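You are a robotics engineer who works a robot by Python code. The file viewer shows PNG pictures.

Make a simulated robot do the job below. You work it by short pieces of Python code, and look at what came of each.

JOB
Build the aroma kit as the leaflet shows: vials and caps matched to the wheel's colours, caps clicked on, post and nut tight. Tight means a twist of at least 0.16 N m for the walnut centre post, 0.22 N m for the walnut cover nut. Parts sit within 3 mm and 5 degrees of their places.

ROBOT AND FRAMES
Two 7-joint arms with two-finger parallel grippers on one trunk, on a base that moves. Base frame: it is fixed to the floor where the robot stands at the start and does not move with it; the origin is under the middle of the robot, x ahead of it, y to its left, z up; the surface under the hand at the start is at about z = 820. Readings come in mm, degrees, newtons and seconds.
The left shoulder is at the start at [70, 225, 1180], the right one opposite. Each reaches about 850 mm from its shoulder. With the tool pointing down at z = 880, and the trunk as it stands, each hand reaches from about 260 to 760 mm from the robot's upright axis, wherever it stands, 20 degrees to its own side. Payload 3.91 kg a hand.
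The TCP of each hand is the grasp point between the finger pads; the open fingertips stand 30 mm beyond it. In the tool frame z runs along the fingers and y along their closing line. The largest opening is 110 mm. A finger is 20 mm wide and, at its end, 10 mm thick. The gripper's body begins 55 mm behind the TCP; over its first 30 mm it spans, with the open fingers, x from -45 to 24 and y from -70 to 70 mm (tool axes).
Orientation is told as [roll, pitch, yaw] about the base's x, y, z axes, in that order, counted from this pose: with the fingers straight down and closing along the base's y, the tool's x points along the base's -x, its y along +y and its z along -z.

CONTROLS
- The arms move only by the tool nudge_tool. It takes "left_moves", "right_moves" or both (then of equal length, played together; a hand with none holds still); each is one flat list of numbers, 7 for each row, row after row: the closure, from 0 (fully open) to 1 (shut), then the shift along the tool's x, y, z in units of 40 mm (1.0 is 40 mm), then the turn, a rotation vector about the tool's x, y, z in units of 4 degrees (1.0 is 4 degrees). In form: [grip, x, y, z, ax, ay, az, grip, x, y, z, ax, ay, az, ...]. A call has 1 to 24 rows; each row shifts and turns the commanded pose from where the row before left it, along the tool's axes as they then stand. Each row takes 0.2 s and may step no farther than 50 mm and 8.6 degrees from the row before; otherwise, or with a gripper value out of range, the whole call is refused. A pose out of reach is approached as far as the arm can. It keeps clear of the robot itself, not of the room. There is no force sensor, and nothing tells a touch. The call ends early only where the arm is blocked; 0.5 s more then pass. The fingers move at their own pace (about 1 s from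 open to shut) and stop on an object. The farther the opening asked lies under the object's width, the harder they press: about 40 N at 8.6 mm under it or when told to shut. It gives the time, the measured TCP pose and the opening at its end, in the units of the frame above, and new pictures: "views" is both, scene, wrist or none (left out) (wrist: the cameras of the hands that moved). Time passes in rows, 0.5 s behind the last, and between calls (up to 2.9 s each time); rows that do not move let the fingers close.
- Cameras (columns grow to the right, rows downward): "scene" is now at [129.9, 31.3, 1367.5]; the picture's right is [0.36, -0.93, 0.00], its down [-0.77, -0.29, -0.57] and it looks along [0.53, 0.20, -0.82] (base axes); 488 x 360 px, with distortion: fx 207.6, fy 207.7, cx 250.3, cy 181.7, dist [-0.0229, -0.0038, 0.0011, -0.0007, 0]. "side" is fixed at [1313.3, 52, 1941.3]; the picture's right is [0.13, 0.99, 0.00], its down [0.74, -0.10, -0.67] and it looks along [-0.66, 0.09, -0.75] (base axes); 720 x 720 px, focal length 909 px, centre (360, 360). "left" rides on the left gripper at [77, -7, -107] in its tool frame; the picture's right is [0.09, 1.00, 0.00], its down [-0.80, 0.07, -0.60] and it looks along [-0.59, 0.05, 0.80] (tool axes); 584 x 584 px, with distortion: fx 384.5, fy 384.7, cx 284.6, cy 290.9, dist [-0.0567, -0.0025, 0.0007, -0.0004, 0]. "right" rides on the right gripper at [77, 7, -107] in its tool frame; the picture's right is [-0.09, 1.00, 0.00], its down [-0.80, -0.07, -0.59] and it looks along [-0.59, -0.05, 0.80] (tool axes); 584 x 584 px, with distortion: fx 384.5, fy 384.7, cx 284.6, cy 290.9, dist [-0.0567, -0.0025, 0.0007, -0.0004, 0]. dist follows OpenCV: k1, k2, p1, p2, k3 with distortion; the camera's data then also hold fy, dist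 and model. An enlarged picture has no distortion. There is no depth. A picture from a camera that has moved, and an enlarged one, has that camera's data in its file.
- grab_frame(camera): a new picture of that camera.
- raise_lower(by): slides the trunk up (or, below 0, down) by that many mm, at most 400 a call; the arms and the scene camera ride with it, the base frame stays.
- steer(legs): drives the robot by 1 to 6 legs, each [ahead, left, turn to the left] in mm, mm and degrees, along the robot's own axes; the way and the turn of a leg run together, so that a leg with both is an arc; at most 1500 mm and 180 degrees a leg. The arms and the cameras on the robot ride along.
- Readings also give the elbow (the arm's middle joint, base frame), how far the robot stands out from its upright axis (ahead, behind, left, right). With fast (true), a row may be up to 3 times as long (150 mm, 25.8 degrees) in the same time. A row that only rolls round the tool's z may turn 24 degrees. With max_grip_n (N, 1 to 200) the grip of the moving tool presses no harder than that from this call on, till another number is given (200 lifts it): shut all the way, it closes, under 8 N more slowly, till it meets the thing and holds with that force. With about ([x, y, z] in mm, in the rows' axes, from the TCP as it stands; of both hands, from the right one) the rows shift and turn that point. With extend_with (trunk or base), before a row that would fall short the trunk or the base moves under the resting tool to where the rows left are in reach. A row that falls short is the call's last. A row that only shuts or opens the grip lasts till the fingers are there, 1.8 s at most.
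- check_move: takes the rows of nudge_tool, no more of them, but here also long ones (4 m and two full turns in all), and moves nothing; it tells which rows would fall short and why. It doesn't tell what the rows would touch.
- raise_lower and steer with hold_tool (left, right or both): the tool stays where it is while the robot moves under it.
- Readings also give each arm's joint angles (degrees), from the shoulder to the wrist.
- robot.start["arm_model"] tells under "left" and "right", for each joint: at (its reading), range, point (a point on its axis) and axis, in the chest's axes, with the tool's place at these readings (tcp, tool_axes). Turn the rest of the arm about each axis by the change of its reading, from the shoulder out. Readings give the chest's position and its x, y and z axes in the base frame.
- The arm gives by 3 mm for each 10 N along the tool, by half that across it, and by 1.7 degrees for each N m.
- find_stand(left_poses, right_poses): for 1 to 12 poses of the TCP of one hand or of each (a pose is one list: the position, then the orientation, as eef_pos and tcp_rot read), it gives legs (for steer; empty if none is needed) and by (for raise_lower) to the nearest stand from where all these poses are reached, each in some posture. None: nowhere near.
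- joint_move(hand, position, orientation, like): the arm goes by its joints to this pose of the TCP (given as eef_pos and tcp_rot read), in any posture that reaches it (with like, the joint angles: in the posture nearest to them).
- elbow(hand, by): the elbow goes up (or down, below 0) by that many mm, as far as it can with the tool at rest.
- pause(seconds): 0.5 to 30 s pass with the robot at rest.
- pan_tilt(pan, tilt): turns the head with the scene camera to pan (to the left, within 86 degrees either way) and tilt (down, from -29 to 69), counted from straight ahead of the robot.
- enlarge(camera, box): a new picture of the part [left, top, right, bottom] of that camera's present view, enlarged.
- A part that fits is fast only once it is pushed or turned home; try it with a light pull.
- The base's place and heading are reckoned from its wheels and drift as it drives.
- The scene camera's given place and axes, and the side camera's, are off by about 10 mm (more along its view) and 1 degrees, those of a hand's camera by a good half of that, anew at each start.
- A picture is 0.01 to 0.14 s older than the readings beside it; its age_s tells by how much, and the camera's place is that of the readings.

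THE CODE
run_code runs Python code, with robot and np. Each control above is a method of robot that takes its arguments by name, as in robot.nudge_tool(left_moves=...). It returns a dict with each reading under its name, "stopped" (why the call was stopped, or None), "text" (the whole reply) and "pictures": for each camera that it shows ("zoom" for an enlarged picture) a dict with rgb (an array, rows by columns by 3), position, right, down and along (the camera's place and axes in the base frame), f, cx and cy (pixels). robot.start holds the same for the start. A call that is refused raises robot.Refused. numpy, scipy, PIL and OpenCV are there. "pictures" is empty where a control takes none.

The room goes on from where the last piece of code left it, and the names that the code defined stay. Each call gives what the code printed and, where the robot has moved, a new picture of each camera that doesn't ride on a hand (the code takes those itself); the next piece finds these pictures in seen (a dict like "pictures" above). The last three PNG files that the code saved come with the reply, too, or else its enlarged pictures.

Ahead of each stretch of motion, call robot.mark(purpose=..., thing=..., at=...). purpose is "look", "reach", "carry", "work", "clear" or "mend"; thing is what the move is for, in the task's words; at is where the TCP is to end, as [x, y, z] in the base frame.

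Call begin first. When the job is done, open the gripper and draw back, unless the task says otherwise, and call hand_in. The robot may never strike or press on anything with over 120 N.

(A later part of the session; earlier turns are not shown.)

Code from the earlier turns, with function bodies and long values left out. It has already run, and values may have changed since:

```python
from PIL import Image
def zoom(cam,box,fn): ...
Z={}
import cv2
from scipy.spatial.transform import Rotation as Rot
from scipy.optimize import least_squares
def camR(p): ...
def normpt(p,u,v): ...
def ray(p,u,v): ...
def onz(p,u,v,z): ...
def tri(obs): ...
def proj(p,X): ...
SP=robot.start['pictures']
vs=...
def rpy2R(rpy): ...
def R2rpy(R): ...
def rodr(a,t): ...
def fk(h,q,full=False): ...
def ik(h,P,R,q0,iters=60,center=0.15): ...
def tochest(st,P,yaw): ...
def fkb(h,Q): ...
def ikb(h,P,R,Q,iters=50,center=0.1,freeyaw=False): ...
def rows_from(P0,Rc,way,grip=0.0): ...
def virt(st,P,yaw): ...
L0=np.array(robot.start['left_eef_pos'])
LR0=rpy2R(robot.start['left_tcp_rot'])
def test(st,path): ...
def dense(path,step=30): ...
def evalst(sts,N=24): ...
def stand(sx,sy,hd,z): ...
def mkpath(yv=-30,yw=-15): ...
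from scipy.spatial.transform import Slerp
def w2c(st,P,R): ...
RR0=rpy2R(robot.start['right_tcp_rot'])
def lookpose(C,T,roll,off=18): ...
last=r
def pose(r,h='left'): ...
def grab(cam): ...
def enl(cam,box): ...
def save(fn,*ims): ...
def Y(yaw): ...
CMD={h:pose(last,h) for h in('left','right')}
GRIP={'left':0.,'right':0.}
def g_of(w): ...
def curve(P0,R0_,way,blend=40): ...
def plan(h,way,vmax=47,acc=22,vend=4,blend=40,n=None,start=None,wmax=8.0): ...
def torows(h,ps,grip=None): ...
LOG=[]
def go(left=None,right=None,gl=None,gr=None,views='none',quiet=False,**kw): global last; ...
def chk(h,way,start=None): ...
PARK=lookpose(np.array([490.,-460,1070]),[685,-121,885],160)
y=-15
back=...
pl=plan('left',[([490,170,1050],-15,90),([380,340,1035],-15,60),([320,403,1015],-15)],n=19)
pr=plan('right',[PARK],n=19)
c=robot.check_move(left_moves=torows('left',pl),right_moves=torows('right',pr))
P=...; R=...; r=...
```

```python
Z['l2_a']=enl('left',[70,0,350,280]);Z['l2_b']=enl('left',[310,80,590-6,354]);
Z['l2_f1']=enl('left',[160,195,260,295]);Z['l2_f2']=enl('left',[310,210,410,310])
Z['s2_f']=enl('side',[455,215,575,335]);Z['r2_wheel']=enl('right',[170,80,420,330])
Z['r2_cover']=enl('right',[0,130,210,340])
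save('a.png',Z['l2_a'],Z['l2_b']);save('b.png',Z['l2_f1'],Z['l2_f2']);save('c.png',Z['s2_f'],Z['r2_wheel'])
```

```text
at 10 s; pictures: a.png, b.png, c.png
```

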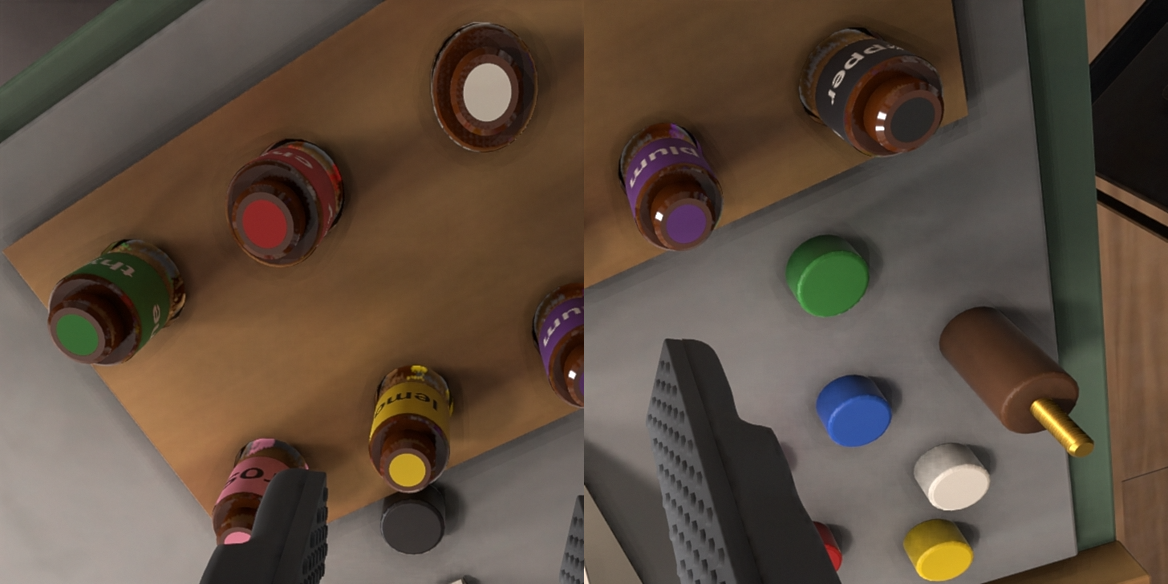

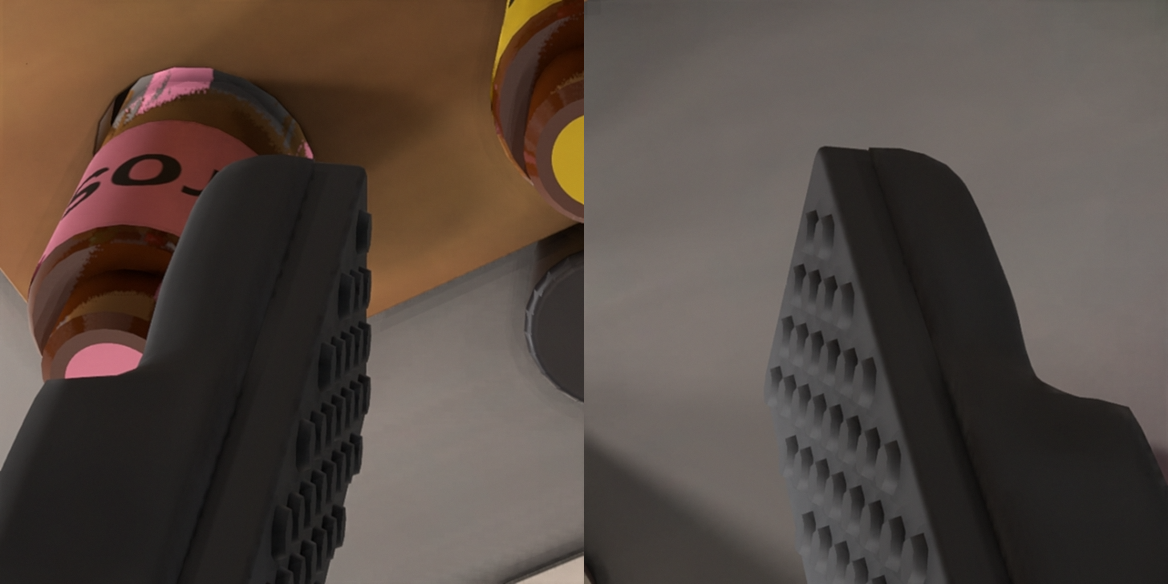

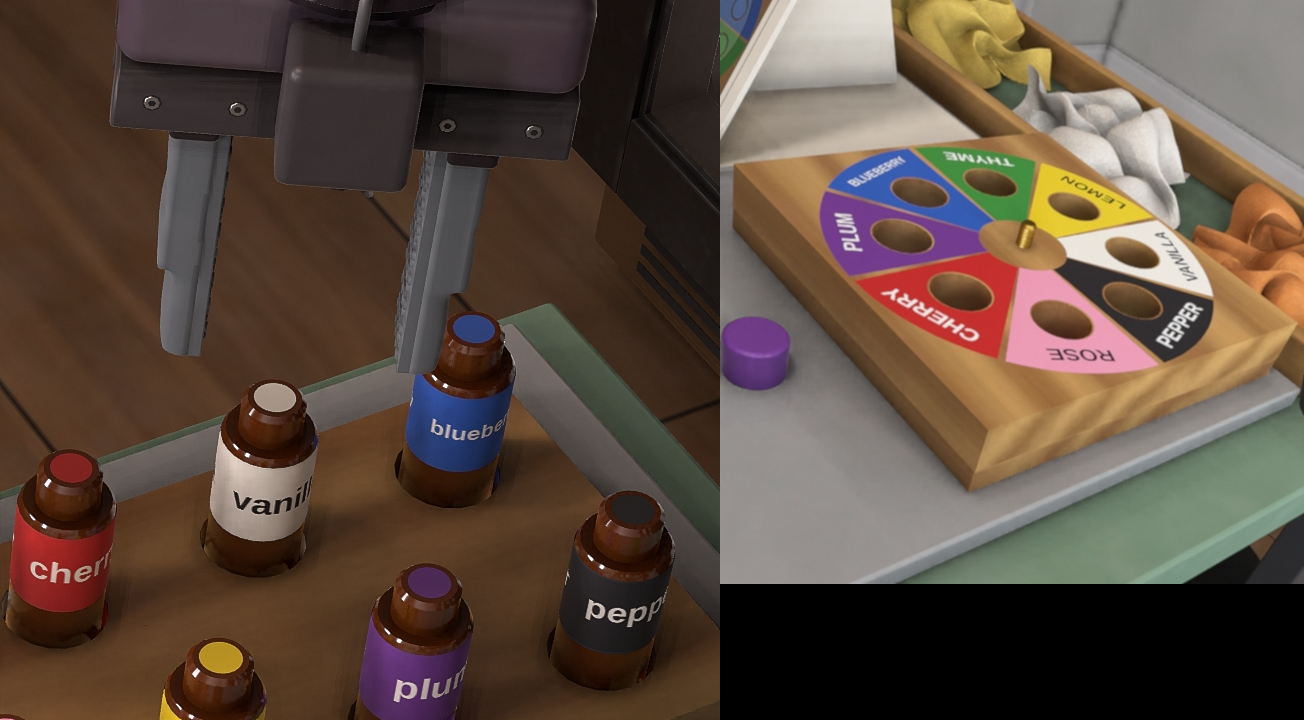

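```python
from scipy.ndimage import map_coordinates,gaussian_filter
def samp(p,X):
    uv=proj(p,X.reshape(-1,3));im=p['rgb'].astype(np.float32)
    out=np.stack([map_coordinates(im[...,c],[uv[:,1]-.5,uv[:,0]-.5],order=1,cval=np.nan) for c in range(3)],-1)
    return out.reshape(X.shape[:-1]+(3,))
def fitc(xy,r0=None):
    c=np.median(xy,0);r=np.median(np.linalg.norm(xy-c,axis=1))
    s=least_squares(lambda v:np.linalg.norm(xy-v[:2],axis=1)-(v[2] if r0 is None else r0),[*c,r],loss='cauchy',f_scale=.15)
    return s.x[:2],(s.x[2] if r0 is None else r0),np.mean(np.abs(s.fun)<.3)
def circ(p,X,r,mode,it=3,fix=False):
    X=np.array(X,float);th=np.linspace(0,2*np.pi,90,endpoint=False);dirs=np.c_[np.cos(th),np.sin(th),0*th]
    for k in range(it):
        w=(4 if mode=='out' else .8*r) if k==0 else 2.
        rs=np.arange(r-w,r+w,.05)
        if mode=='out': rs=rs[::-1]
        C=samp(p,X+dirs[:,None]*rs[None,:,None])
        ref=np.nanmedian(C[:,:8].reshape(-1,3),0)
        d=np.nan_to_num(np.linalg.norm(C-ref,axis=2),nan=0);pts=[]
        for i in range(len(th)):
            if d[i,:4].mean()>22: continue
            j=np.argmax(d[i]>22)
            if j==0: continue
            top=d[i,j:j+14].max();lv=max(top/2,1);j0=max(j-10,0);jj=j0+np.argmax(d[i,j0:]>lv)
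            pts.append(X[:2]+dirs[i,:2]*rs[jj])
        if len(pts)<15: return None
        c,rr,q=fitc(np.array(pts),r if fix else None);X[:2]=c
    return X,rr,q*len(pts)/len(th)
OBS=[]
def addobs(name,key,uv,z,r,mode,cam):
    p=Z[key];m=circ(p,onz(p,*uv,z),r,mode)
    if m is None or m[2]<.5: print('bad',name,key,m);return
    OBS.append((name,key,proj(p,m[0])[0]));return m
for k,(a,b) in vs.items():
    print(k,[np.round(m[1:],2) for m in (addobs('v_'+k,'s_rack',a,897,5,'in','side'),addobs('v_'+k,'c_rack',b,897,5,'in','scene')) if m])
for k,key,uv in [('thyme','l2_a',(76,335)),('cherry','l2_a',(264,224)),('vanilla','l2_a',(487,92)),('lemon','l2_a',(406,468)),('plum','l2_b',(101,222)),('pepper','l2_b',(327,122))]:
    print(k,addobs('v_'+k,key,uv,897,5,'in','left'))
names=['plum','blue','thyme','lemon','vanilla','pepper','rose','cherry']
HH={'s_wheel':[(355,178),(459,212),(496,306),(442,409),(324,457),(216,418),(184,318),(243,221)],
'l1_wheel':[(250,188),(349,202),(417,279),(416,364),(355,412),None,(197,334),(187,246)],
'r1_wheel':[(260,178),(358,175),(411,242),(390,333),None,(226,396),(171,340),(181,250)],
'r2_wheel':[(182,236),(200,192),(270,182),(353,206),(412,252),(412,300),(341,319),(241,291)]}
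for key,L in HH.items():
    out=[addobs('h_'+n,key,uv,853,15,'out','') for n,uv in zip(names,L) if uv]
    print(key,[np.round(m[1:],2) for m in out if m], np.mean([m[0] for m in out if m],0))
```

```text
thyme [array([5.78, 0.83]), array([4.7 , 0.73])]
cherry [array([5.84, 1.  ]), array([5.49, 0.92])]
vanilla [array([5.76, 0.7 ]), array([4.51, 0.91])]
blue [array([5.69, 1.  ]), array([5.  , 0.98])]
rose [array([5.86, 0.98]), array([4.46, 0.62])]
lemon [array([5.66, 0.73]), array([4.2 , 0.76])]
plum [array([5.86, 1.  ]), array([5.4, 1. ])]
pepper [array([5.72, 1.  ]), array([5.33, 0.89])]
thyme (array([292.35, 300.04, 897.  ]), np.float64(5.8871669087524365), np.float64(1.0))
cherry (array([273.56, 363.44, 897.  ]), np.float64(5.910746577626237), np.float64(1.0))
vanilla (array([254.8 , 426.77, 897.  ]), np.float64(5.966302055489937), np.float64(1.0))
lemon (array([351.57, 386.51, 897.  ]), np.float64(5.943886334844765), np.float64(1.0))
plum (array([332.78, 449.82, 897.  ]), np.float64(5.9190245272002855), np.float64(1.0))
pepper (array([314.  , 513.13, 897.  ]), np.float64(5.903281901821384), np.float64(1.0))
s_wheel [array([15.,  1.]), array([15.14,  1.  ]), array([15.02,  1.  ]), array([14.91,  1.  ]), array([14.86,  1.  ]), array([14.92,  1.  ]), array([14.88,  0.99]), array([14.93,  1.  ])] [ 682.13 -120.57  853.  ]
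l1_wheel [array([15.44,  1.  ]), array([15.58,  1.  ]), array([15.54,  1.  ]), array([15.4 ,  0.91]), array([15.24,  1.  ]), array([15.25,  1.  ]), array([15.42,  1.  ])] [ 684.36 -131.34  853.  ]
r1_wheel [array([15.44,  1.  ]), array([15.6,  1. ]), array([15.59,  1.  ]), array([15.43,  1.  ]), array([15.59,  1.  ]), array([15.19,  1.  ]), array([15.47,  1.  ])] [ 687.17 -121.96  853.  ]
r2_wheel [array([15.97,  0.86]), array([16.13,  0.99]), array([16.  ,  0.94]), array([15.93,  0.8 ]), array([15.98,  0.81]), array([16.23,  0.82]), array([15.85,  0.98]), array([16.02,  0.91])] [ 704.1  -106.45  853.  ]
at 10 s; pictures: none, as the robot has not moved
```

```python
for k,uv in [('rose',(207,42)),('lemon',(289,20))]:
    X=onz(SP['left'],*uv,897);print(addobs('v_'+k,'l0_rack',proj(Z['l0_rack'],X)[0],897,5.7,'in',''))
for n,uv in zip(names,[(175,281),(209,293),(226,318),(216,341),(187,350),(155,337),None,None]):
    if uv: addobs('h_'+n,'r0_wheel',proj(Z['r0_wheel'],onz(SP['right'],*uv,853))[0],853,15.3,'out','')
for n,uv in zip(names,[(233,120),(202,97),(196,70),None,(255,55),(286,75),(294,104),(272,123)]):
    if uv: addobs('h_'+n,'c_wheel',uv,853,15.3,'out','')
CAMOFF={'left':np.array([77.,-7,-107]),'right':np.array([77.,7,-107])}
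RTC={'left':LR0.T@camR(SP['left']),'right':RR0.T@camR(SP['right'])}
def nomR(h):
    s=1 if h=='left' else -1
    return camR({'right':[.088*s,.9961,0],'down':[-.8,.0707*s,-.596],'along':[-.5937,.0525*s,.803]})
print(RTC['left']*100,nomR('left')*100)
RTC={h:nomR(h) for h in RTC}
def camof(key): return {'l':'left','r':'right','s':'side','c':'scene'}[key[0]]
def old(key): return key[:2] in('l0','r0') or key in('c_rack','c_wheel')
def pid(key): return key.split('_')[0]
FOBS=[('l0_f1',(303,133),1,-1,110.1,None),('l0_f1',(331,337),-1,-1,110.1,None),('l0_f2',(221,113),1,1,110.1,None),('l0_f2',(154,298),-1,1,110.1,None),
('l2_f1',(366,167),1,-1,47.9,None),('l2_f2',(237,147),1,1,47.9,None),('l2_f2',(181,400),-1,1,47.9,None),
('s2_f',(199,356),-1,-1,47.9,'l2'),('s2_f',(398,372),-1,1,47.9,'l2'),('s_lf',(116,563),-1,-1,110.1,'l0_f1'),('s_lf',(561,520),-1,1,110.1,'l0_f1')]
CAL={}
def toolpose(key,v):
    p=Z[key];h=camof(key);Rt=camR(p)@RTC[h].T;Pt=p['position']-Rt@CAMOFF[h]
    n=v.get('n_'+pid(key))
    if n is not None: Pt=Pt+n[:3];Rt=Rot.from_rotvec(np.radians(n[3:])).as_matrix()@Rt
    if old(key):
        o=v['old'];Rz=rodr([0,0,1],np.radians(o[2]));Pt=Rz@Pt+[o[0],o[1],0];Rt=Rz@Rt
    return Pt,Rt
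def campose(key,v):
    p=Z[key];h=camof(key)
    if h in CAMOFF:
        Pt,Rt=toolpose(key,v);m=v[h]
        return Pt+Rt@(CAMOFF[h]+m[:3]),Rt@RTC[h]@Rot.from_rotvec(np.radians(m[3:])).as_matrix()
    m=v[h+('0' if old(key) else '')]
    return p['position']+m[:3],camR(p)@Rot.from_rotvec(np.radians(m[3:])).as_matrix()
def ba(verbose=True):
    global CAL
    pri={'left':[4,4,4,.5,.5,.5],'right':[4,4,4,.5,.5,.5],'side':[12,12,15,1,1,1],'scene0':[12,12,15,1,1,1],'scene':[12,12,15,1,1,1],'old':[8,8,.8],'fing':[.5,.8,.4]}
    for k in set(pid(o[1]) for o in OBS if o[1][0] in'lr'): pri['n_'+k]=[.7,.7,.7,.08,.08,.08]
    v={k:CAL.get(k,np.zeros(len(s))) for k,s in pri.items()}
    for n in sorted(set(o[0] for o in OBS)):
        oo=[(Z[o[1]],*o[2]) for o in OBS if o[0]==n]
        if len(oo)>1: v[n]=CAL.get(n,tri(oo)[0])
    keys=list(v);idx=np.cumsum([0]+[len(v[k]) for k in keys])
    ob=[(n,k,normpt(Z[k],*uv)) for n,k,uv in OBS if n in v];fo=[(f,normpt(Z[f[0]],*f[1])) for f in FOBS]
    def res(x,det=False):
        w={k:x[idx[i]:idx[i+1]] for i,k in enumerate(keys)};cp={};out=[];lab=[]
        def cpos(k):
            if pid(k)+str(old(k)) not in cp: cp[pid(k)+str(old(k))]=campose(k,w)
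            return cp[pid(k)+str(old(k))]
        for n,k,d in ob:
            C,R=cpos(k);c=R.T@(w[n]-C);out.append((c[:2]-d[:2]*c[2])/(.5 if k[0]=='c' else .2));lab.append((n,k))
        for (k,uv,sx,sy,wd,tk),d in fo:
            f=w['fing'];Pt,Rt=toolpose(tk or k,w);X=Pt+Rt@[sx*(10+f[0]),sy*(wd/2+.3+f[1]),30+f[2]]
            C,R=cpos(k);c=R.T@(X-C);out.append((c[:2]-d[:2]*c[2])/.3);lab.append(('f',k))
        if det: return lab,out,w
        for pre in('v_','h_'):
            z=np.array([w[k][2] for k in keys if k.startswith(pre)]);out.append((z-z.mean())/.4)
        out+= [w[k]/np.array(s) for k,s in pri.items()]
        return np.concatenate(out)
    s=least_squares(res,np.concatenate([v[k] for k in keys]),loss='soft_l1',f_scale=2,x_scale='jac')
    lab,out,CAL=res(s.x,True);sd=np.sqrt(np.diag(np.linalg.inv(s.jac.T@s.jac)))
    if verbose:
        for i,k in enumerate(keys): print(k,CAL[k].round(2),'sd',sd[idx[i]:idx[i+1]].round(2))
    print('rms',np.sqrt(np.mean(np.concatenate(out)**2)),[(l,o.round(1)) for l,o in zip(lab,out) if np.abs(o).max()>2.5])
ba()
```

```text
(array([366.64, 326.19, 897.  ]), np.float64(5.944812754348152), np.float64(1.0))
(array([347.57, 389.17, 897.  ]), np.float64(5.955791636095728), np.float64(1.0))
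bad h_plum c_wheel (array([ 622.19, -111.9 ,  853.  ]), np.float64(15.364940074780044), np.float64(0.4666666666666667))
[[  8.8  -80.01 -59.34]
 [ 99.61   7.02   5.31]
 [ -0.08 -59.57  80.32]] [[  8.8  -79.99 -59.37]
 [ 99.61   7.07   5.25]
 [ -0.   -59.6   80.3 ]]
left [ 1.71 -1.38  3.48 -0.07  0.55 -0.5 ] sd [0.48 0.45 0.58 0.14 0.14 0.09]
right [-0.07 -1.36 -0.91 -0.05  0.   -0.53] sd [1.3  1.18 1.24 0.13 0.11 0.13]
side [-1.19 -8.46  4.37 -0.22  0.13  0.52] sd [2.77 2.52 2.82 0.15 0.11 0.1 ]
scene0 [-1.85 -7.37 16.14 -0.15  0.18 -0.98] sd [2.36 1.92 2.08 0.27 0.14 0.09]
scene [-0. -0. -0.  0.  0.  0.] sd [12. 12. 15.  1.  1.  1.]
old [-1.06  2.09 -0.35] sd [1.05 1.3  0.12]
fing [-0.23  0.67  0.02] sd [0.15 0.14 0.39]
n_l1 [ 0.49  0.16 -0.38  0.05 -0.03  0.01] sd [0.69 0.63 0.68 0.08 0.08 0.07]
n_l2 [-0.78  0.36  0.48 -0.01  0.   -0.02] sd [0.77 0.66 0.61 0.07 0.08 0.07]
n_l0 [ 0.3  -0.23 -0.27 -0.02  0.    0.01] sd [0.68 0.65 0.57 0.07 0.08 0.08]
n_r2 [-0.45 -0.08  0.43  0.02 -0.04 -0.  ] sd [0.67 0.67 0.69 0.07 0.08 0.07]
n_r1 [ 0.76 -0.4  -0.18 -0.06 -0.04 -0.02] sd [0.71 0.68 0.64 0.08 0.08 0.07]
n_r0 [-0.31  0.25 -0.1   0.01  0.02  0.  ] sd [0.68 0.65 0.66 0.07 0.08 0.08]
h_blue [650.71 -80.93 865.66] sd [0.95 0.71 0.88]
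h_cherry [ 642.04 -165.44  865.61] sd [1.03 0.77 0.91]
h_lemon [735.16 -89.56 865.69] sd [1.02 0.78 0.89]
h_pepper [ 726.51 -174.07  865.6 ] sd [1.09 0.83 0.91]
h_plum [ 628.86 -121.45  865.62] sd [0.98 0.73 0.9 ]
h_rose [ 682.57 -187.19  865.6 ] sd [1.08 0.82 0.92]
h_thyme [694.63 -67.76 865.71] sd [0.97 0.74 0.88]
h_vanilla [ 748.31 -133.48  865.66] sd [1.07 0.82 0.9 ]
v_blue [233.05 488.85 897.56] sd [1.03 0.89 0.94]
v_cherry [271.34 364.66 897.53] sd [0.87 0.72 0.89]
v_lemon [347.77 388.31 897.66] sd [0.83 0.71 0.83]
v_pepper [309.41 512.52 897.56] sd [0.92 0.86 0.88]
v_plum [328.61 450.39 897.6 ] sd [0.87 0.77 0.85]
v_rose [366.98 326.21 897.64] sd [0.82 0.67 0.83]
v_thyme [290.54 302.57 897.55] sd [0.85 0.69 0.87]
v_vanilla [252.14 426.77 897.5 ] sd [0.9  0.78 0.92]
rms 0.44743171345829463 [(('f', 'l2_f2'), array([-0. , -3.9]))]
at 10 s; pictures: none, as the robot has not moved
```

```python
def cal(p,cam=None,key=None):
    if isinstance(p,str): key=p;p=Z[key]
    else: key={'left':'lX','right':'rX','side':'sX','scene':'cX'}[cam];Z[key]=p
    C,R=campose(key,CAL);q=dict(p);q.update(position=C,right=R[:,0],down=R[:,1],along=R[:,2]);return q
sw,rw,sr,la,lb,s2=[cal(k) for k in('s_wheel','r2_wheel','s_rack','l2_a','l2_b','s2_f')]
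print('board top corners',tri([(sw,24,203),(rw,269,430)]),tri([(sw,503,26),(rw,13,164)]),tri([(sw,152,646),(rw,577,333)]),onz(sw,677,431,865.6))
def onvert(p,u,v,xy):
    o,d=ray(p,u,v);t=(np.array(xy[:2])-o[:2])@d[:2]/(d[:2]@d[:2]);return o+t*d
print('board bottom',onvert(rw,251,490,onz(rw,269,430,865.6)),onvert(sw,173,683,onz(sw,152,646,865.6)),onvert(sw,681,468,onz(sw,677,431,865.6)))
X=tri([(sr,31,340),(la,5,250)]);print('rack top corner',X)
print('rack bottom',onvert(sr,176,556,onz(sr,174,543,X[0][2])),onvert(sr,674,368,onz(sr,675,355,X[0][2])))
print('stud',tri([(sw,336,297),(rw,309,224),(cal('l1_wheel'),299,316)]))
Z['S0']=SP['side'];Z['side_full']=SP['side'];S=cal('side_full');l1=cal('l1');l2=cal('l2');r2=cal('r2')
print('leaflet top right',tri([(S,283,456),(l1,249,230)]),'bottom right',tri([(S,258,487),(l1,192,66),(r2,163,148)]),'bottom left',onz(l2,293,277,826),'top left',onz(S,589,342,1090))
def draw(p,items,col=(0,255,0)):
    im=p['rgb'].copy() if isinstance(p,dict) else p
    for X in items:
        uv=proj(p,X);cv2.polylines(im,[np.round((uv-.5)*16).astype(np.int32)],False,col,1,cv2.LINE_AA,4)
    return im
def ring(c,r,z=None,n=48):
    t=np.linspace(0,2*np.pi,n);return np.c_[c[0]+r*np.cos(t),c[1]+r*np.sin(t),0*t+(c[2] if z is None else z)]
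v=CAL['v_vanilla']
zz=cal(enl('side',[480,272,520,317]),'side')
im=draw(zz,[ring(v,13,z) for z in(881,836)]+[ring(v,9,z) for z in(895,)])
zw=cal(enl('side',[150,590,180,622]),'side');h=CAL['h_vanilla']
im2=draw(zw,[ring(h,14.5,z) for z in(865.6,845.6)])
save('a.png',im,im2)
```

```text
board top corners (array([ 621.7 , -251.89,  865.25]), [0.1, 0.1]) (array([564.  , -60.45, 864.81]), [0.3, 0.3]) (array([ 811.96, -196.62,  861.57]), [1.4, 1.4]) [756.55  -2.5  865.6 ]
board bottom [ 621.89 -252.6   833.92] [ 812.64 -193.99  831.83] [756.63  -3.39 835.56]
rack top corner (array([272.57, 260.55, 839.63]), [0.0, 0.0])
rack bottom [404.65 303.17 830.91] [325.89 556.29 831.17]
stud (array([ 688.13, -127.52,  876.73]), [0.1, 0.3, 0.2])
leaflet top right (array([ 692.73,   38.05, 1087.75]), [0.0, 0.0]) bottom right (array([559.39,  -5.54, 835.93]), [1.7, 2.3, 1.2]) bottom left [441.49 394.37 826.  ] top left [ 572.77  440.59 1090.  ]
at 10 s; pictures: a.png
```

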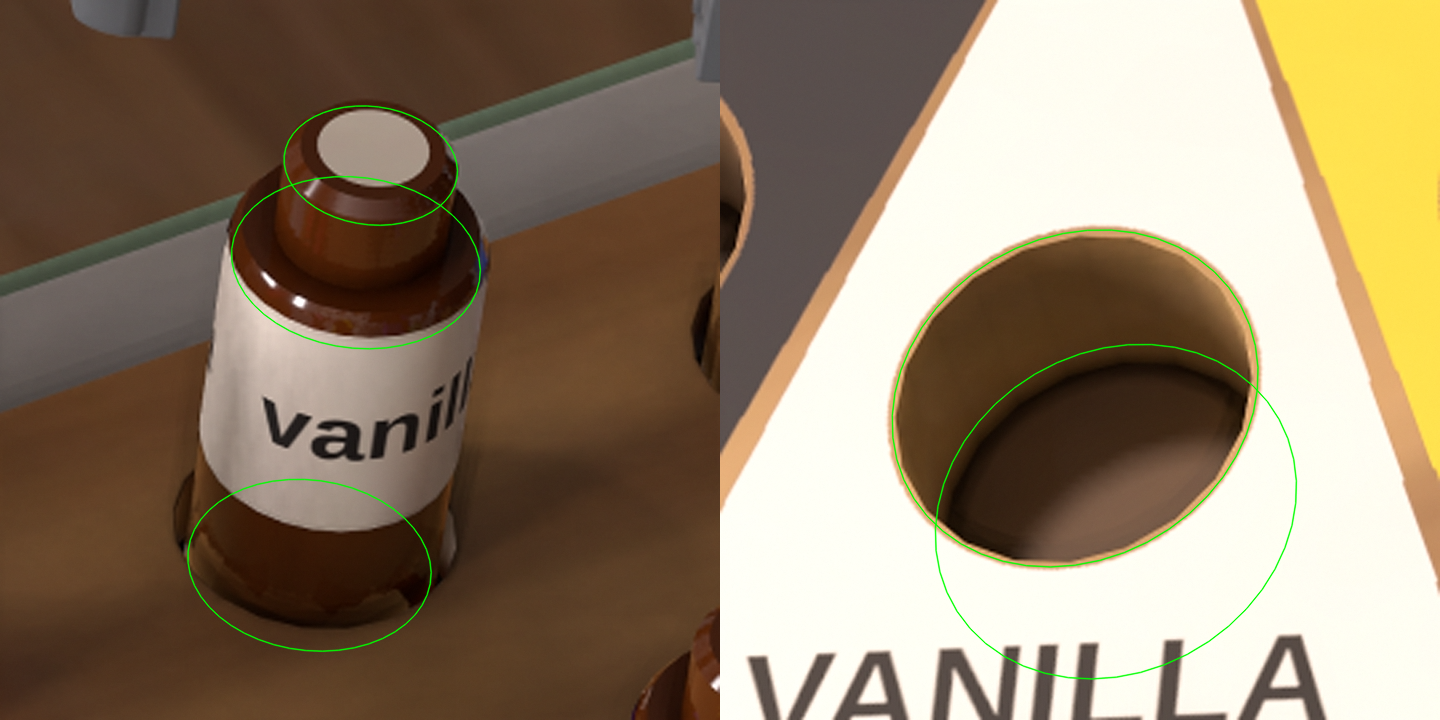

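```python
OFF=np.array([0,3.0,-.5])
robot.mark(purpose='reach',thing='the blueberry vial',at=[233,489,895])
v=CAL['v_blue']
r=go(left=plan('left',[(np.r_[v[:2],975]-OFF,-15,45),(np.r_[v[:2],940]-OFF,-15)]),gl=g_of(42),views='wrist')
Z['l3']=r['pictures']['left']
def boxat(p,X,half):
    u,v=proj(p,np.array(X,float))[0];H,W=p['rgb'].shape[:2]
    hv=half*H/W;u=np.clip(u,half,W-half);v=np.clip(v,hv,H-hv);return [u-half,v-hv,u+half,v+hv]
l3=cal('l3')
Z['l3_a']=enl('left',boxat(l3,v,110));Z['l3_b']=enl('left',[0,100,300,400]);Z['l3_c']=enl('left',[284,100,584,400])
Z['s3_f']=enl('side',[475,215,595,335])
save('a.png',Z['l3'],Z['l3_a']);save('b.png',Z['s3_f'])
print(toolpose('l3',CAL)[0]-CMD['left'][0])
for k in ['blue','vanilla','plum','pepper','lemon','cherry']:
    for key in('l3_a','l3_b','l3_c'):
        m=circ(cal(key),CAL['v_'+k],5.8,'in')
        if m and m[2]>.7: print(k,key,m[0]-CAL['v_'+k],m[1:]);OBS.append(('v_'+k,key,proj(cal(key),m[0])[0]));break
```

```text
left t 11.5 cmd [233.  485.8 940.5] err [-1.5  2.  -0.4] [-0.2 -0.3 -0. ] w 42.2 q [  37  128 -135  104    2   16   75] chest z 1339.4
[-0.5   1.97 -0.76]
blue l3_a [-0.97 -1.07  0.  ] (np.float64(5.80520700874714), np.float64(1.0))
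numpy/lib/_nanfunctions_impl.py:1216: RuntimeWarning: All-NaN slice encountered
  return fnb._ureduce(a, func=_nanmedian, keepdims=keepdims,
cherry l3_b [-1.05 -0.77  0.  ] (np.float64(5.750587466511101), np.float64(1.0))
at 11 s; pictures: scene, side, a.png, b.png
```

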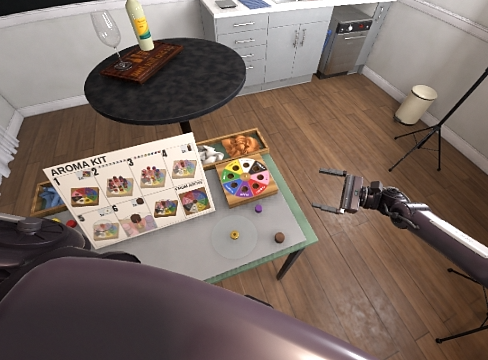

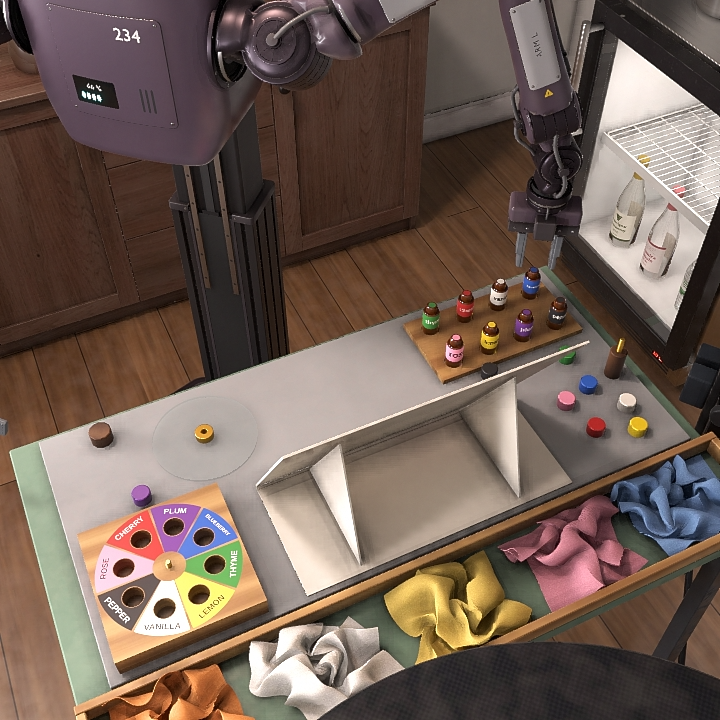

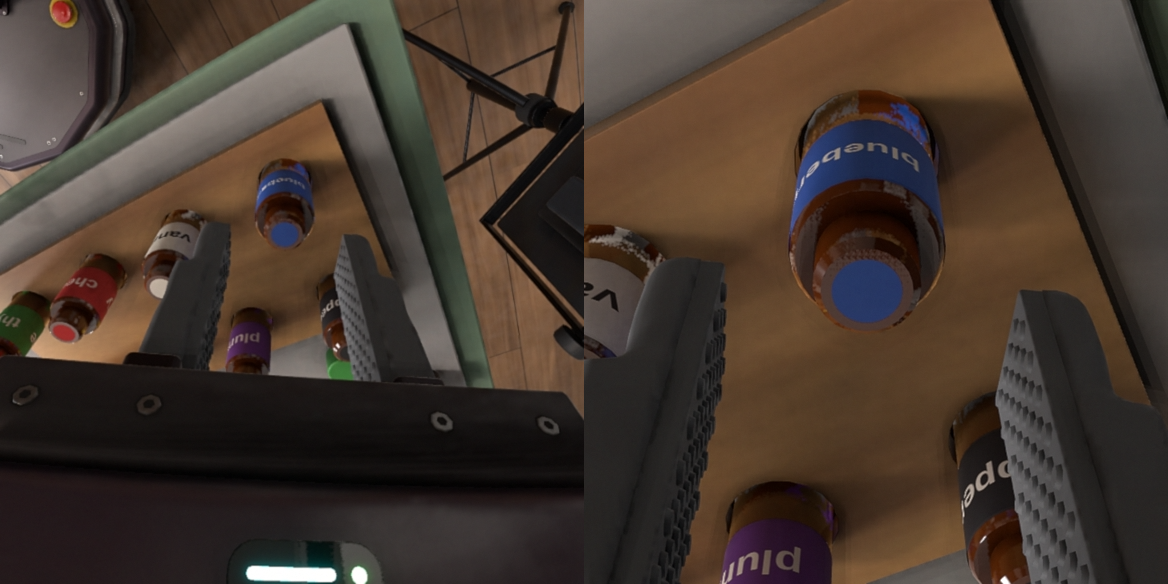

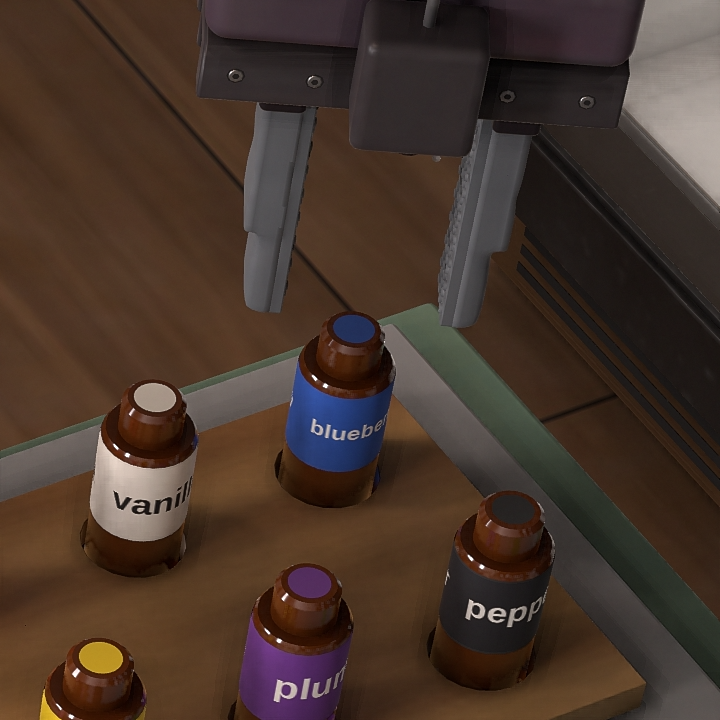

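```python
import warnings;warnings.filterwarnings('ignore')
FOBS=[f for f in FOBS if not(f[0]=='l2_f2' and f[2]==-1)]
FOBS+=[('s3_f',(279,311),-1,-1,42.2,'l3'),('s3_f',(443,325),-1,1,42.2,'l3'),('l3_a',(140,263),1,-1,42.2,None),('l3_a',(437,290),1,1,42.2,None)]
ba(False);print({k:CAL[k] for k in('left','side','fing','n_l3','v_blue','h_blue')})
Pt,Rt=toolpose('l3',CAL);d=CAL['v_blue']-Pt;print(d,Pt-CMD['left'][0])
tgt=CMD['left'][0]+np.r_[d[:2],0];tgt[2]=895.5
r=go(left=plan('left',[(tgt,-15)],acc=14))
r=go(left=[CMD['left']],gl=1.0,max_grip_n=20,views='wrist')
Z['l4']=r['pictures']['left'];Z['l4_a']=enl('left',[160,120,410,370])
save('a.png',Z['l4_a'],enl('side',[495,245,575,325]))
```

```text
rms 0.34539273181088054 []
{'left': array([ 1.55, -1.48,  3.3 , -0.04,  0.58, -0.53]), 'side': array([-2.07, -8.04,  4.7 , -0.26,  0.11,  0.49]), 'fing': array([-0.41,  0.76,  0.04]), 'n_l3': array([ 0.14,  0.7 ,  0.37,  0.01, -0.  ,  0.02]), 'v_blue': array([232.72, 488.37, 897.29]), 'h_blue': array([650.72, -81.07, 865.67])}
[  0.02  -0.15 -42.82] [-0.35  2.67 -0.39]
left t 12.5 cmd [233.1 485.7 895.5] err [-0.5  2.2 -0.4] [-0.3 -0.2 -0. ] w 42.2 q [  45  121 -143   98    4   13   77] chest z 1339.8
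left t 14.1 cmd [233.1 485.7 895.5] err [-0.5  2.5 -0.2] [-0.3 -0.   0.1] w 25.6 q [  45  121 -143   98    4   14   77] chest z 1339.8
at 14 s; pictures: scene, side, a.png
```

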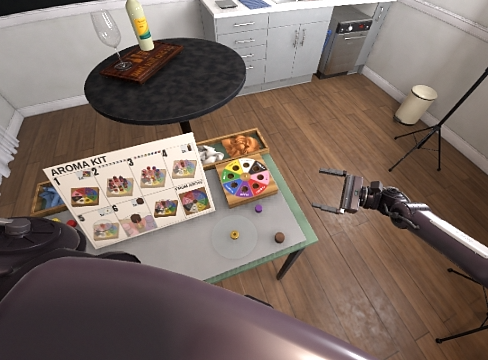

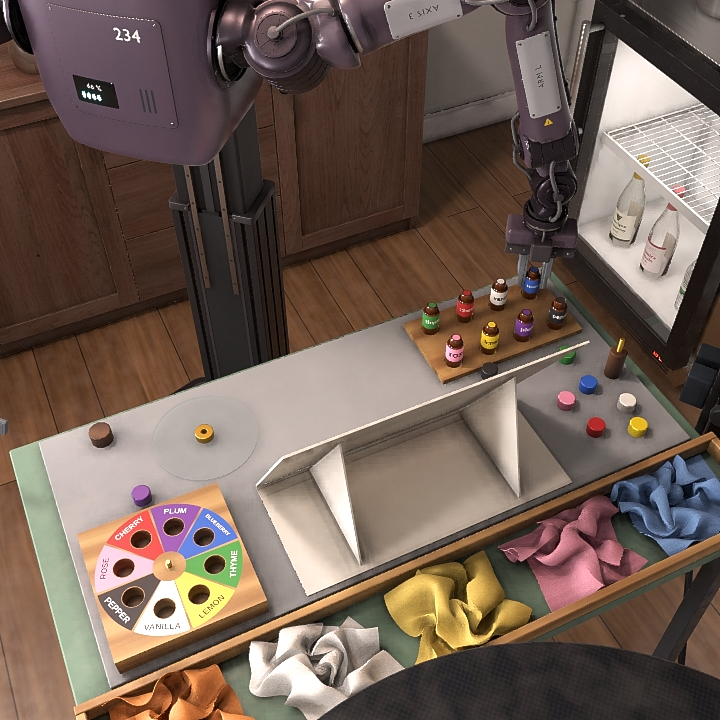

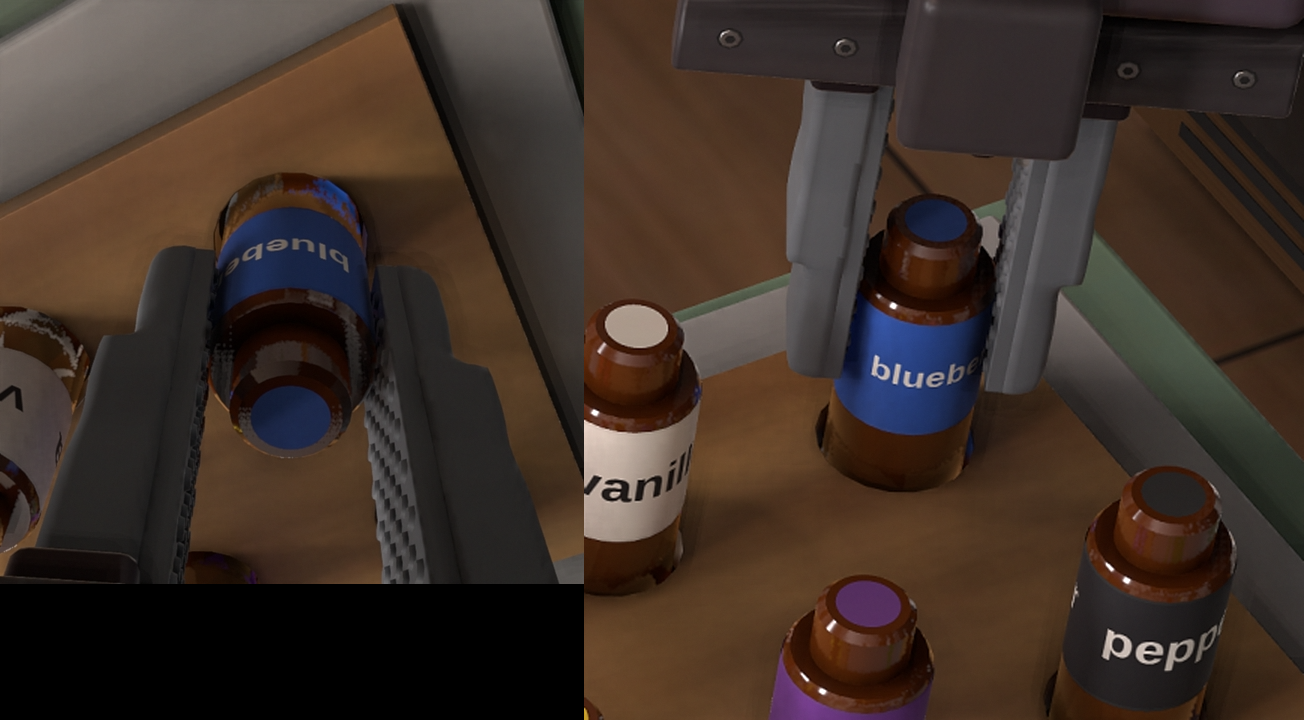

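```python
OFF=np.array([-.4,2.3,-.4])
m=circ(cal('l4_a'),CAL['v_blue'],5.8,'in');Pt,Rt=toolpose('l4',CAL);print(m,'vial top in tool',Rt.T@(m[0]-Pt))
h=CAL['h_blue']-OFF;p0=CMD['left'][0]
way=[([*p0[:2],978],-15,45),([400,280,978],-15,90),([480,130,978],-15,80),([545,-70,975],-15,70),([*h[:2],965],-15,20),([*h[:2],938],-15)]
pl=plan('left',way);print(len(pl));c=robot.check_move(left_moves=torows('left',pl))['text'];print(c)
if 'short' not in c:
    robot.mark(purpose='carry',thing='the blueberry vial',at=[651,-81,907])
    r=go(left=pl,views='wrist')
    Z['l5']=r['pictures']['left'];l5=cal('l5')
    Z['l5_a']=enl('left',boxat(l5,CAL['h_blue']+[0,0,15],90))
    Z['s5']=enl('side',boxat(S,CAL['h_blue']+[0,0,25],60))
    Z['r5']=grab('right');Z['r5_a']=enl('right',boxat(cal('r5'),CAL['h_blue']+[0,0,25],55))
    save('a.png',Z['l5'],Z['l5_a']);save('b.png',Z['s5'],Z['r5_a'])
```

```text
(array([232.08, 488.28, 897.29]), np.float64(5.834258636850318), np.float64(0.7888888888888889)) vial top in tool [ 0.52 -0.23 -2.66]
20
every row is in reach
left t 18.5 cmd [651.1 -83.4 938. ] err [0.2 1.6 3.3] [-0.3 -0.4 -0. ] w 25.6 q [  80   42 -100   81  -72   -6  140] chest z 1338.8
at 18 s; pictures: scene, side, a.png, b.png
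```

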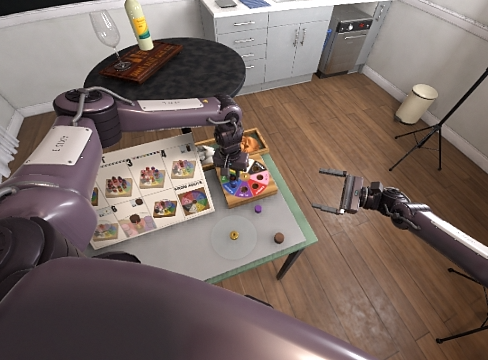

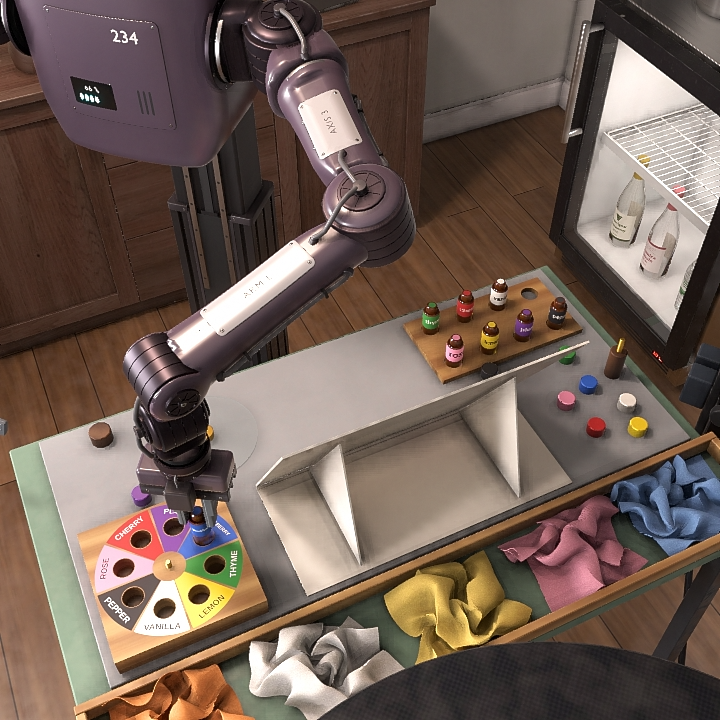

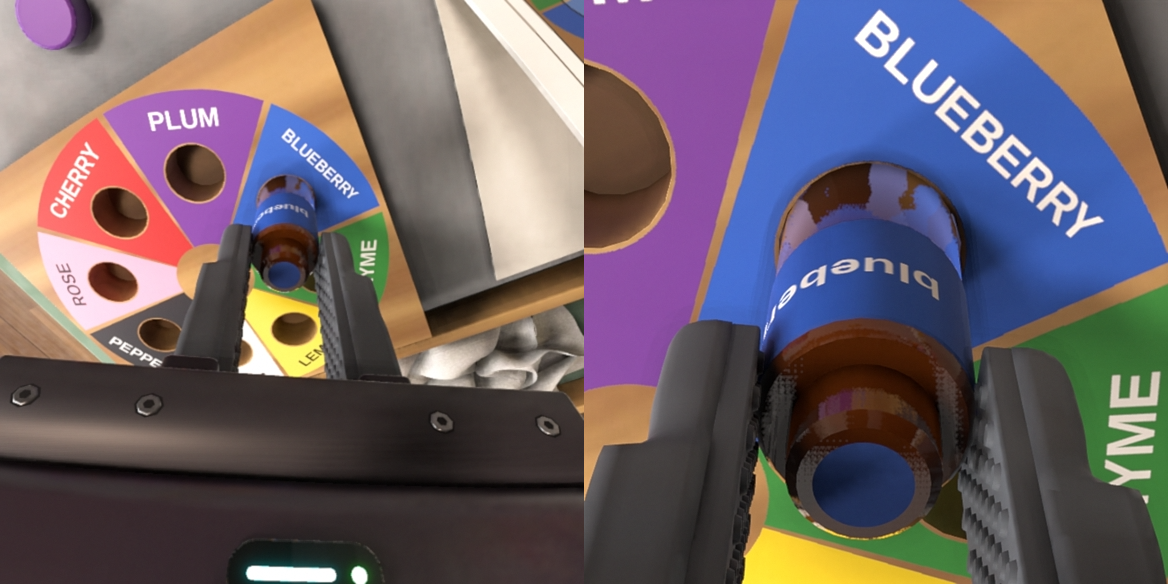

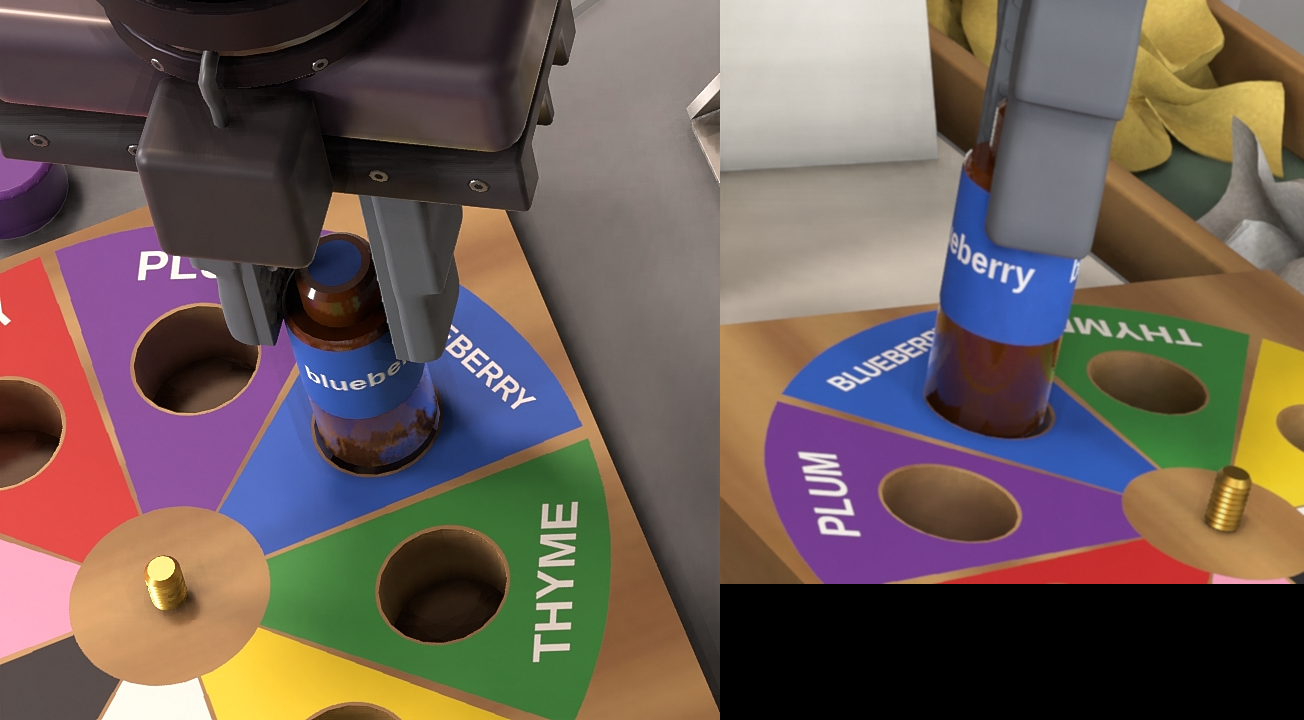

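```python
Z['l5_b']=enl('left',[70,110,250,320]);
for key in('l5_b',):
    for n in names:
        m=circ(cal(key),CAL['h_'+n],15,'out')
        if m and m[2]>.7: print(n,key,m[0]-CAL['h_'+n],m[1:]);OBS.append(('h_'+n,key,proj(cal(key),m[0])[0]))
Z['l5_c']=enl('left',[240,270,350,380]);m=circ(cal('l5_c'),CAL['h_lemon'],15,'out');print(m)
if m and m[2]>.7: OBS.append(('h_lemon','l5_c',proj(cal('l5_c'),m[0])[0]))
for n in names:
    m=circ(cal('s5'),CAL['h_'+n],15,'out')
    if m and m[2]>.7: print(n,'side',m[0]-CAL['h_'+n],m[1:])
ba(False);print({k:CAL[k] for k in('left','side','fing','n_l5','v_blue','h_blue')})
Pt,Rt=toolpose('l5',CAL);print('tool',Pt,Pt-CMD['left'][0])
X,e=tri([(cal('l5_a'),279,485),(cal('s5'),335,263)]);print(X,e,Rt.T@(X-Pt))
for k in vs:
    zz=cal(enl('side',boxat(S,CAL['v_'+k],60)),'side');m=circ(zz,CAL['v_'+k],5.8,'in');print(k,m and (m[0]-CAL['v_'+k]))
Z['r5_b']=enl('right',boxat(cal('r5'),CAL['h_blue']+[0,0,5],25));Z['s5_b']=enl('side',boxat(S,CAL['h_blue']+[0,0,10],25))
h=CAL['h_blue']
save('a.png',Z['s5_b'],Z['r5_b']);save('b.png',enl('side',[490,260,570,340]))
```

```text
plum l5_b [ 0.42 -0.82  0.  ] (np.float64(14.799720588059266), np.float64(1.0))
rose l5_b [ 0.74 -0.82  0.  ] (np.float64(14.735771055697878), np.float64(1.0))
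cherry l5_b [ 0.55 -0.79  0.  ] (np.float64(14.814773852024317), np.float64(1.0))
(array([735.77, -90.21, 865.72]), np.float64(14.813391971212011), np.float64(0.6555555555555556))
plum side [ 0.06 -0.02  0.  ] (np.float64(14.767487893766678), np.float64(0.8111111111111111))
thyme side [ 0.01 -0.01  0.  ] (np.float64(14.787140793873734), np.float64(1.0))
rms 0.33922672641230583 []
{'left': array([ 1.62, -1.42,  3.34, -0.06,  0.56, -0.52]), 'side': array([-1.95, -8.39,  5.05, -0.27,  0.11,  0.49]), 'fing': array([-0.41,  0.77,  0.07]), 'n_l5': array([-0.2 ,  0.33, -0.2 ,  0.01,  0.  , -0.02]), 'v_blue': array([232.74, 488.32, 897.23]), 'h_blue': array([650.85, -81.33, 865.82])}
tool [650.47 -82.07 940.2 ] [-0.64  1.29  2.2 ]
[649.47 -82.14 929.46] [0.1, 0.1] [ 1.04 -0.3  10.74]
thyme [0.01 0.   0.  ]
cherry [0.07 0.03 0.  ]
vanilla [ 0.05 -0.02  0.  ]
blue None
rose [-0.04 -0.03  0.  ]
lemon [ 0.03 -0.05  0.  ]
plum [-0.03 -0.01  0.  ]
pepper [ 0.01 -0.05  0.  ]
at 18 s; pictures: a.png, b.png
```

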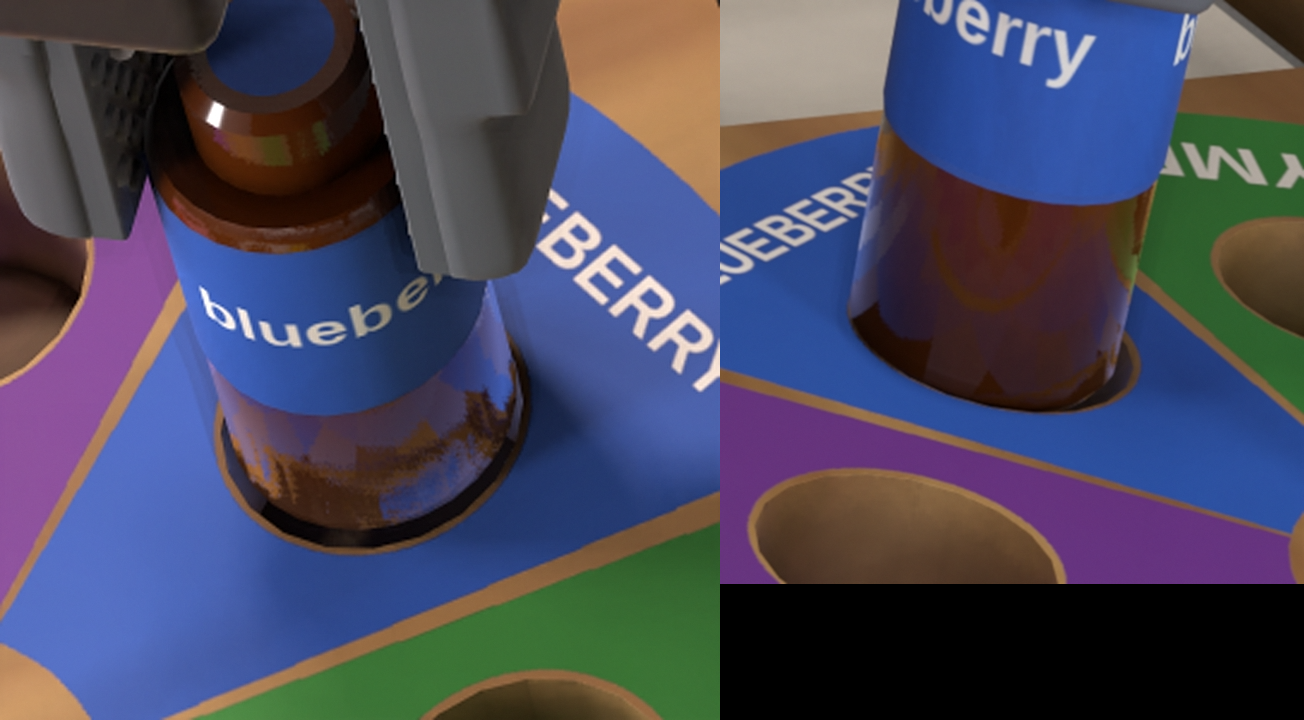

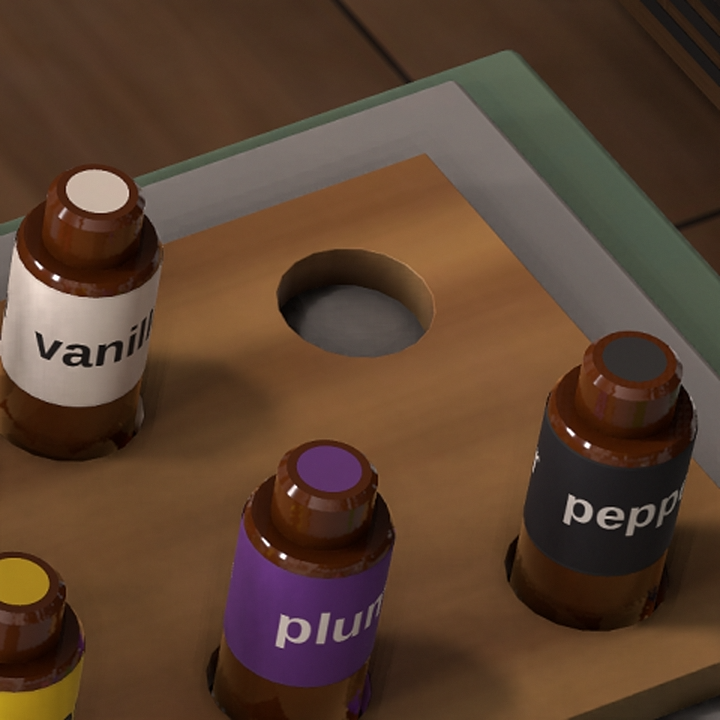

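```python
def held_top(z_guess,side=True):
    # centre of the held vial's coloured top, in tool axes, from the hand camera (size gives the depth)
    p=enl('left',[235,235,335,335]);q=cal(p,'left');Pt,Rt=toolpose('lX',CAL)
    best=None
    for dz in (0,-4,4,8,12):
        m=circ(q,Pt+Rt@[0,0,z_guess+dz],5.82,'in')
        if m and (best is None or m[2]>best[2]): best=m
        if best and best[2]>.7: break
    if best is None: return None
    C=q['position'];X=C+(best[0]-C)*5.82/best[1]
    return Rt.T@(X-Pt),round(best[2],2)
print(held_top(10.7))
p=CMD['left'][0]
r=go(left=[(p+[.7,.2,.6],Y(-15)),(p+[1.4,.4,.6],Y(-15)),(p+[1.4,.4,-1.5],Y(-15)),(p+[1.4,.4,-4],Y(-15))])
print(held_top(10.7))
save('a.png',enl('side',boxat(S,CAL['h_blue']+[0,0,10],25)),enl('right',boxat(cal('r5'),CAL['h_blue']+[0,0,5],25)))
```

```text
(array([ 1.04, -0.35, 10.49]), np.float64(0.77))
left t 20.2 cmd [652.5 -83.  934. ] err [0.2 0.7 2.5] [-0.4 -0.3  0.1] w 25.6 q [  79   42 -100   80  -72   -6  139] chest z 1338.7
(array([ 0.97, -0.34, 10.62]), np.float64(0.78))
at 20 s; pictures: scene, side, a.png
```

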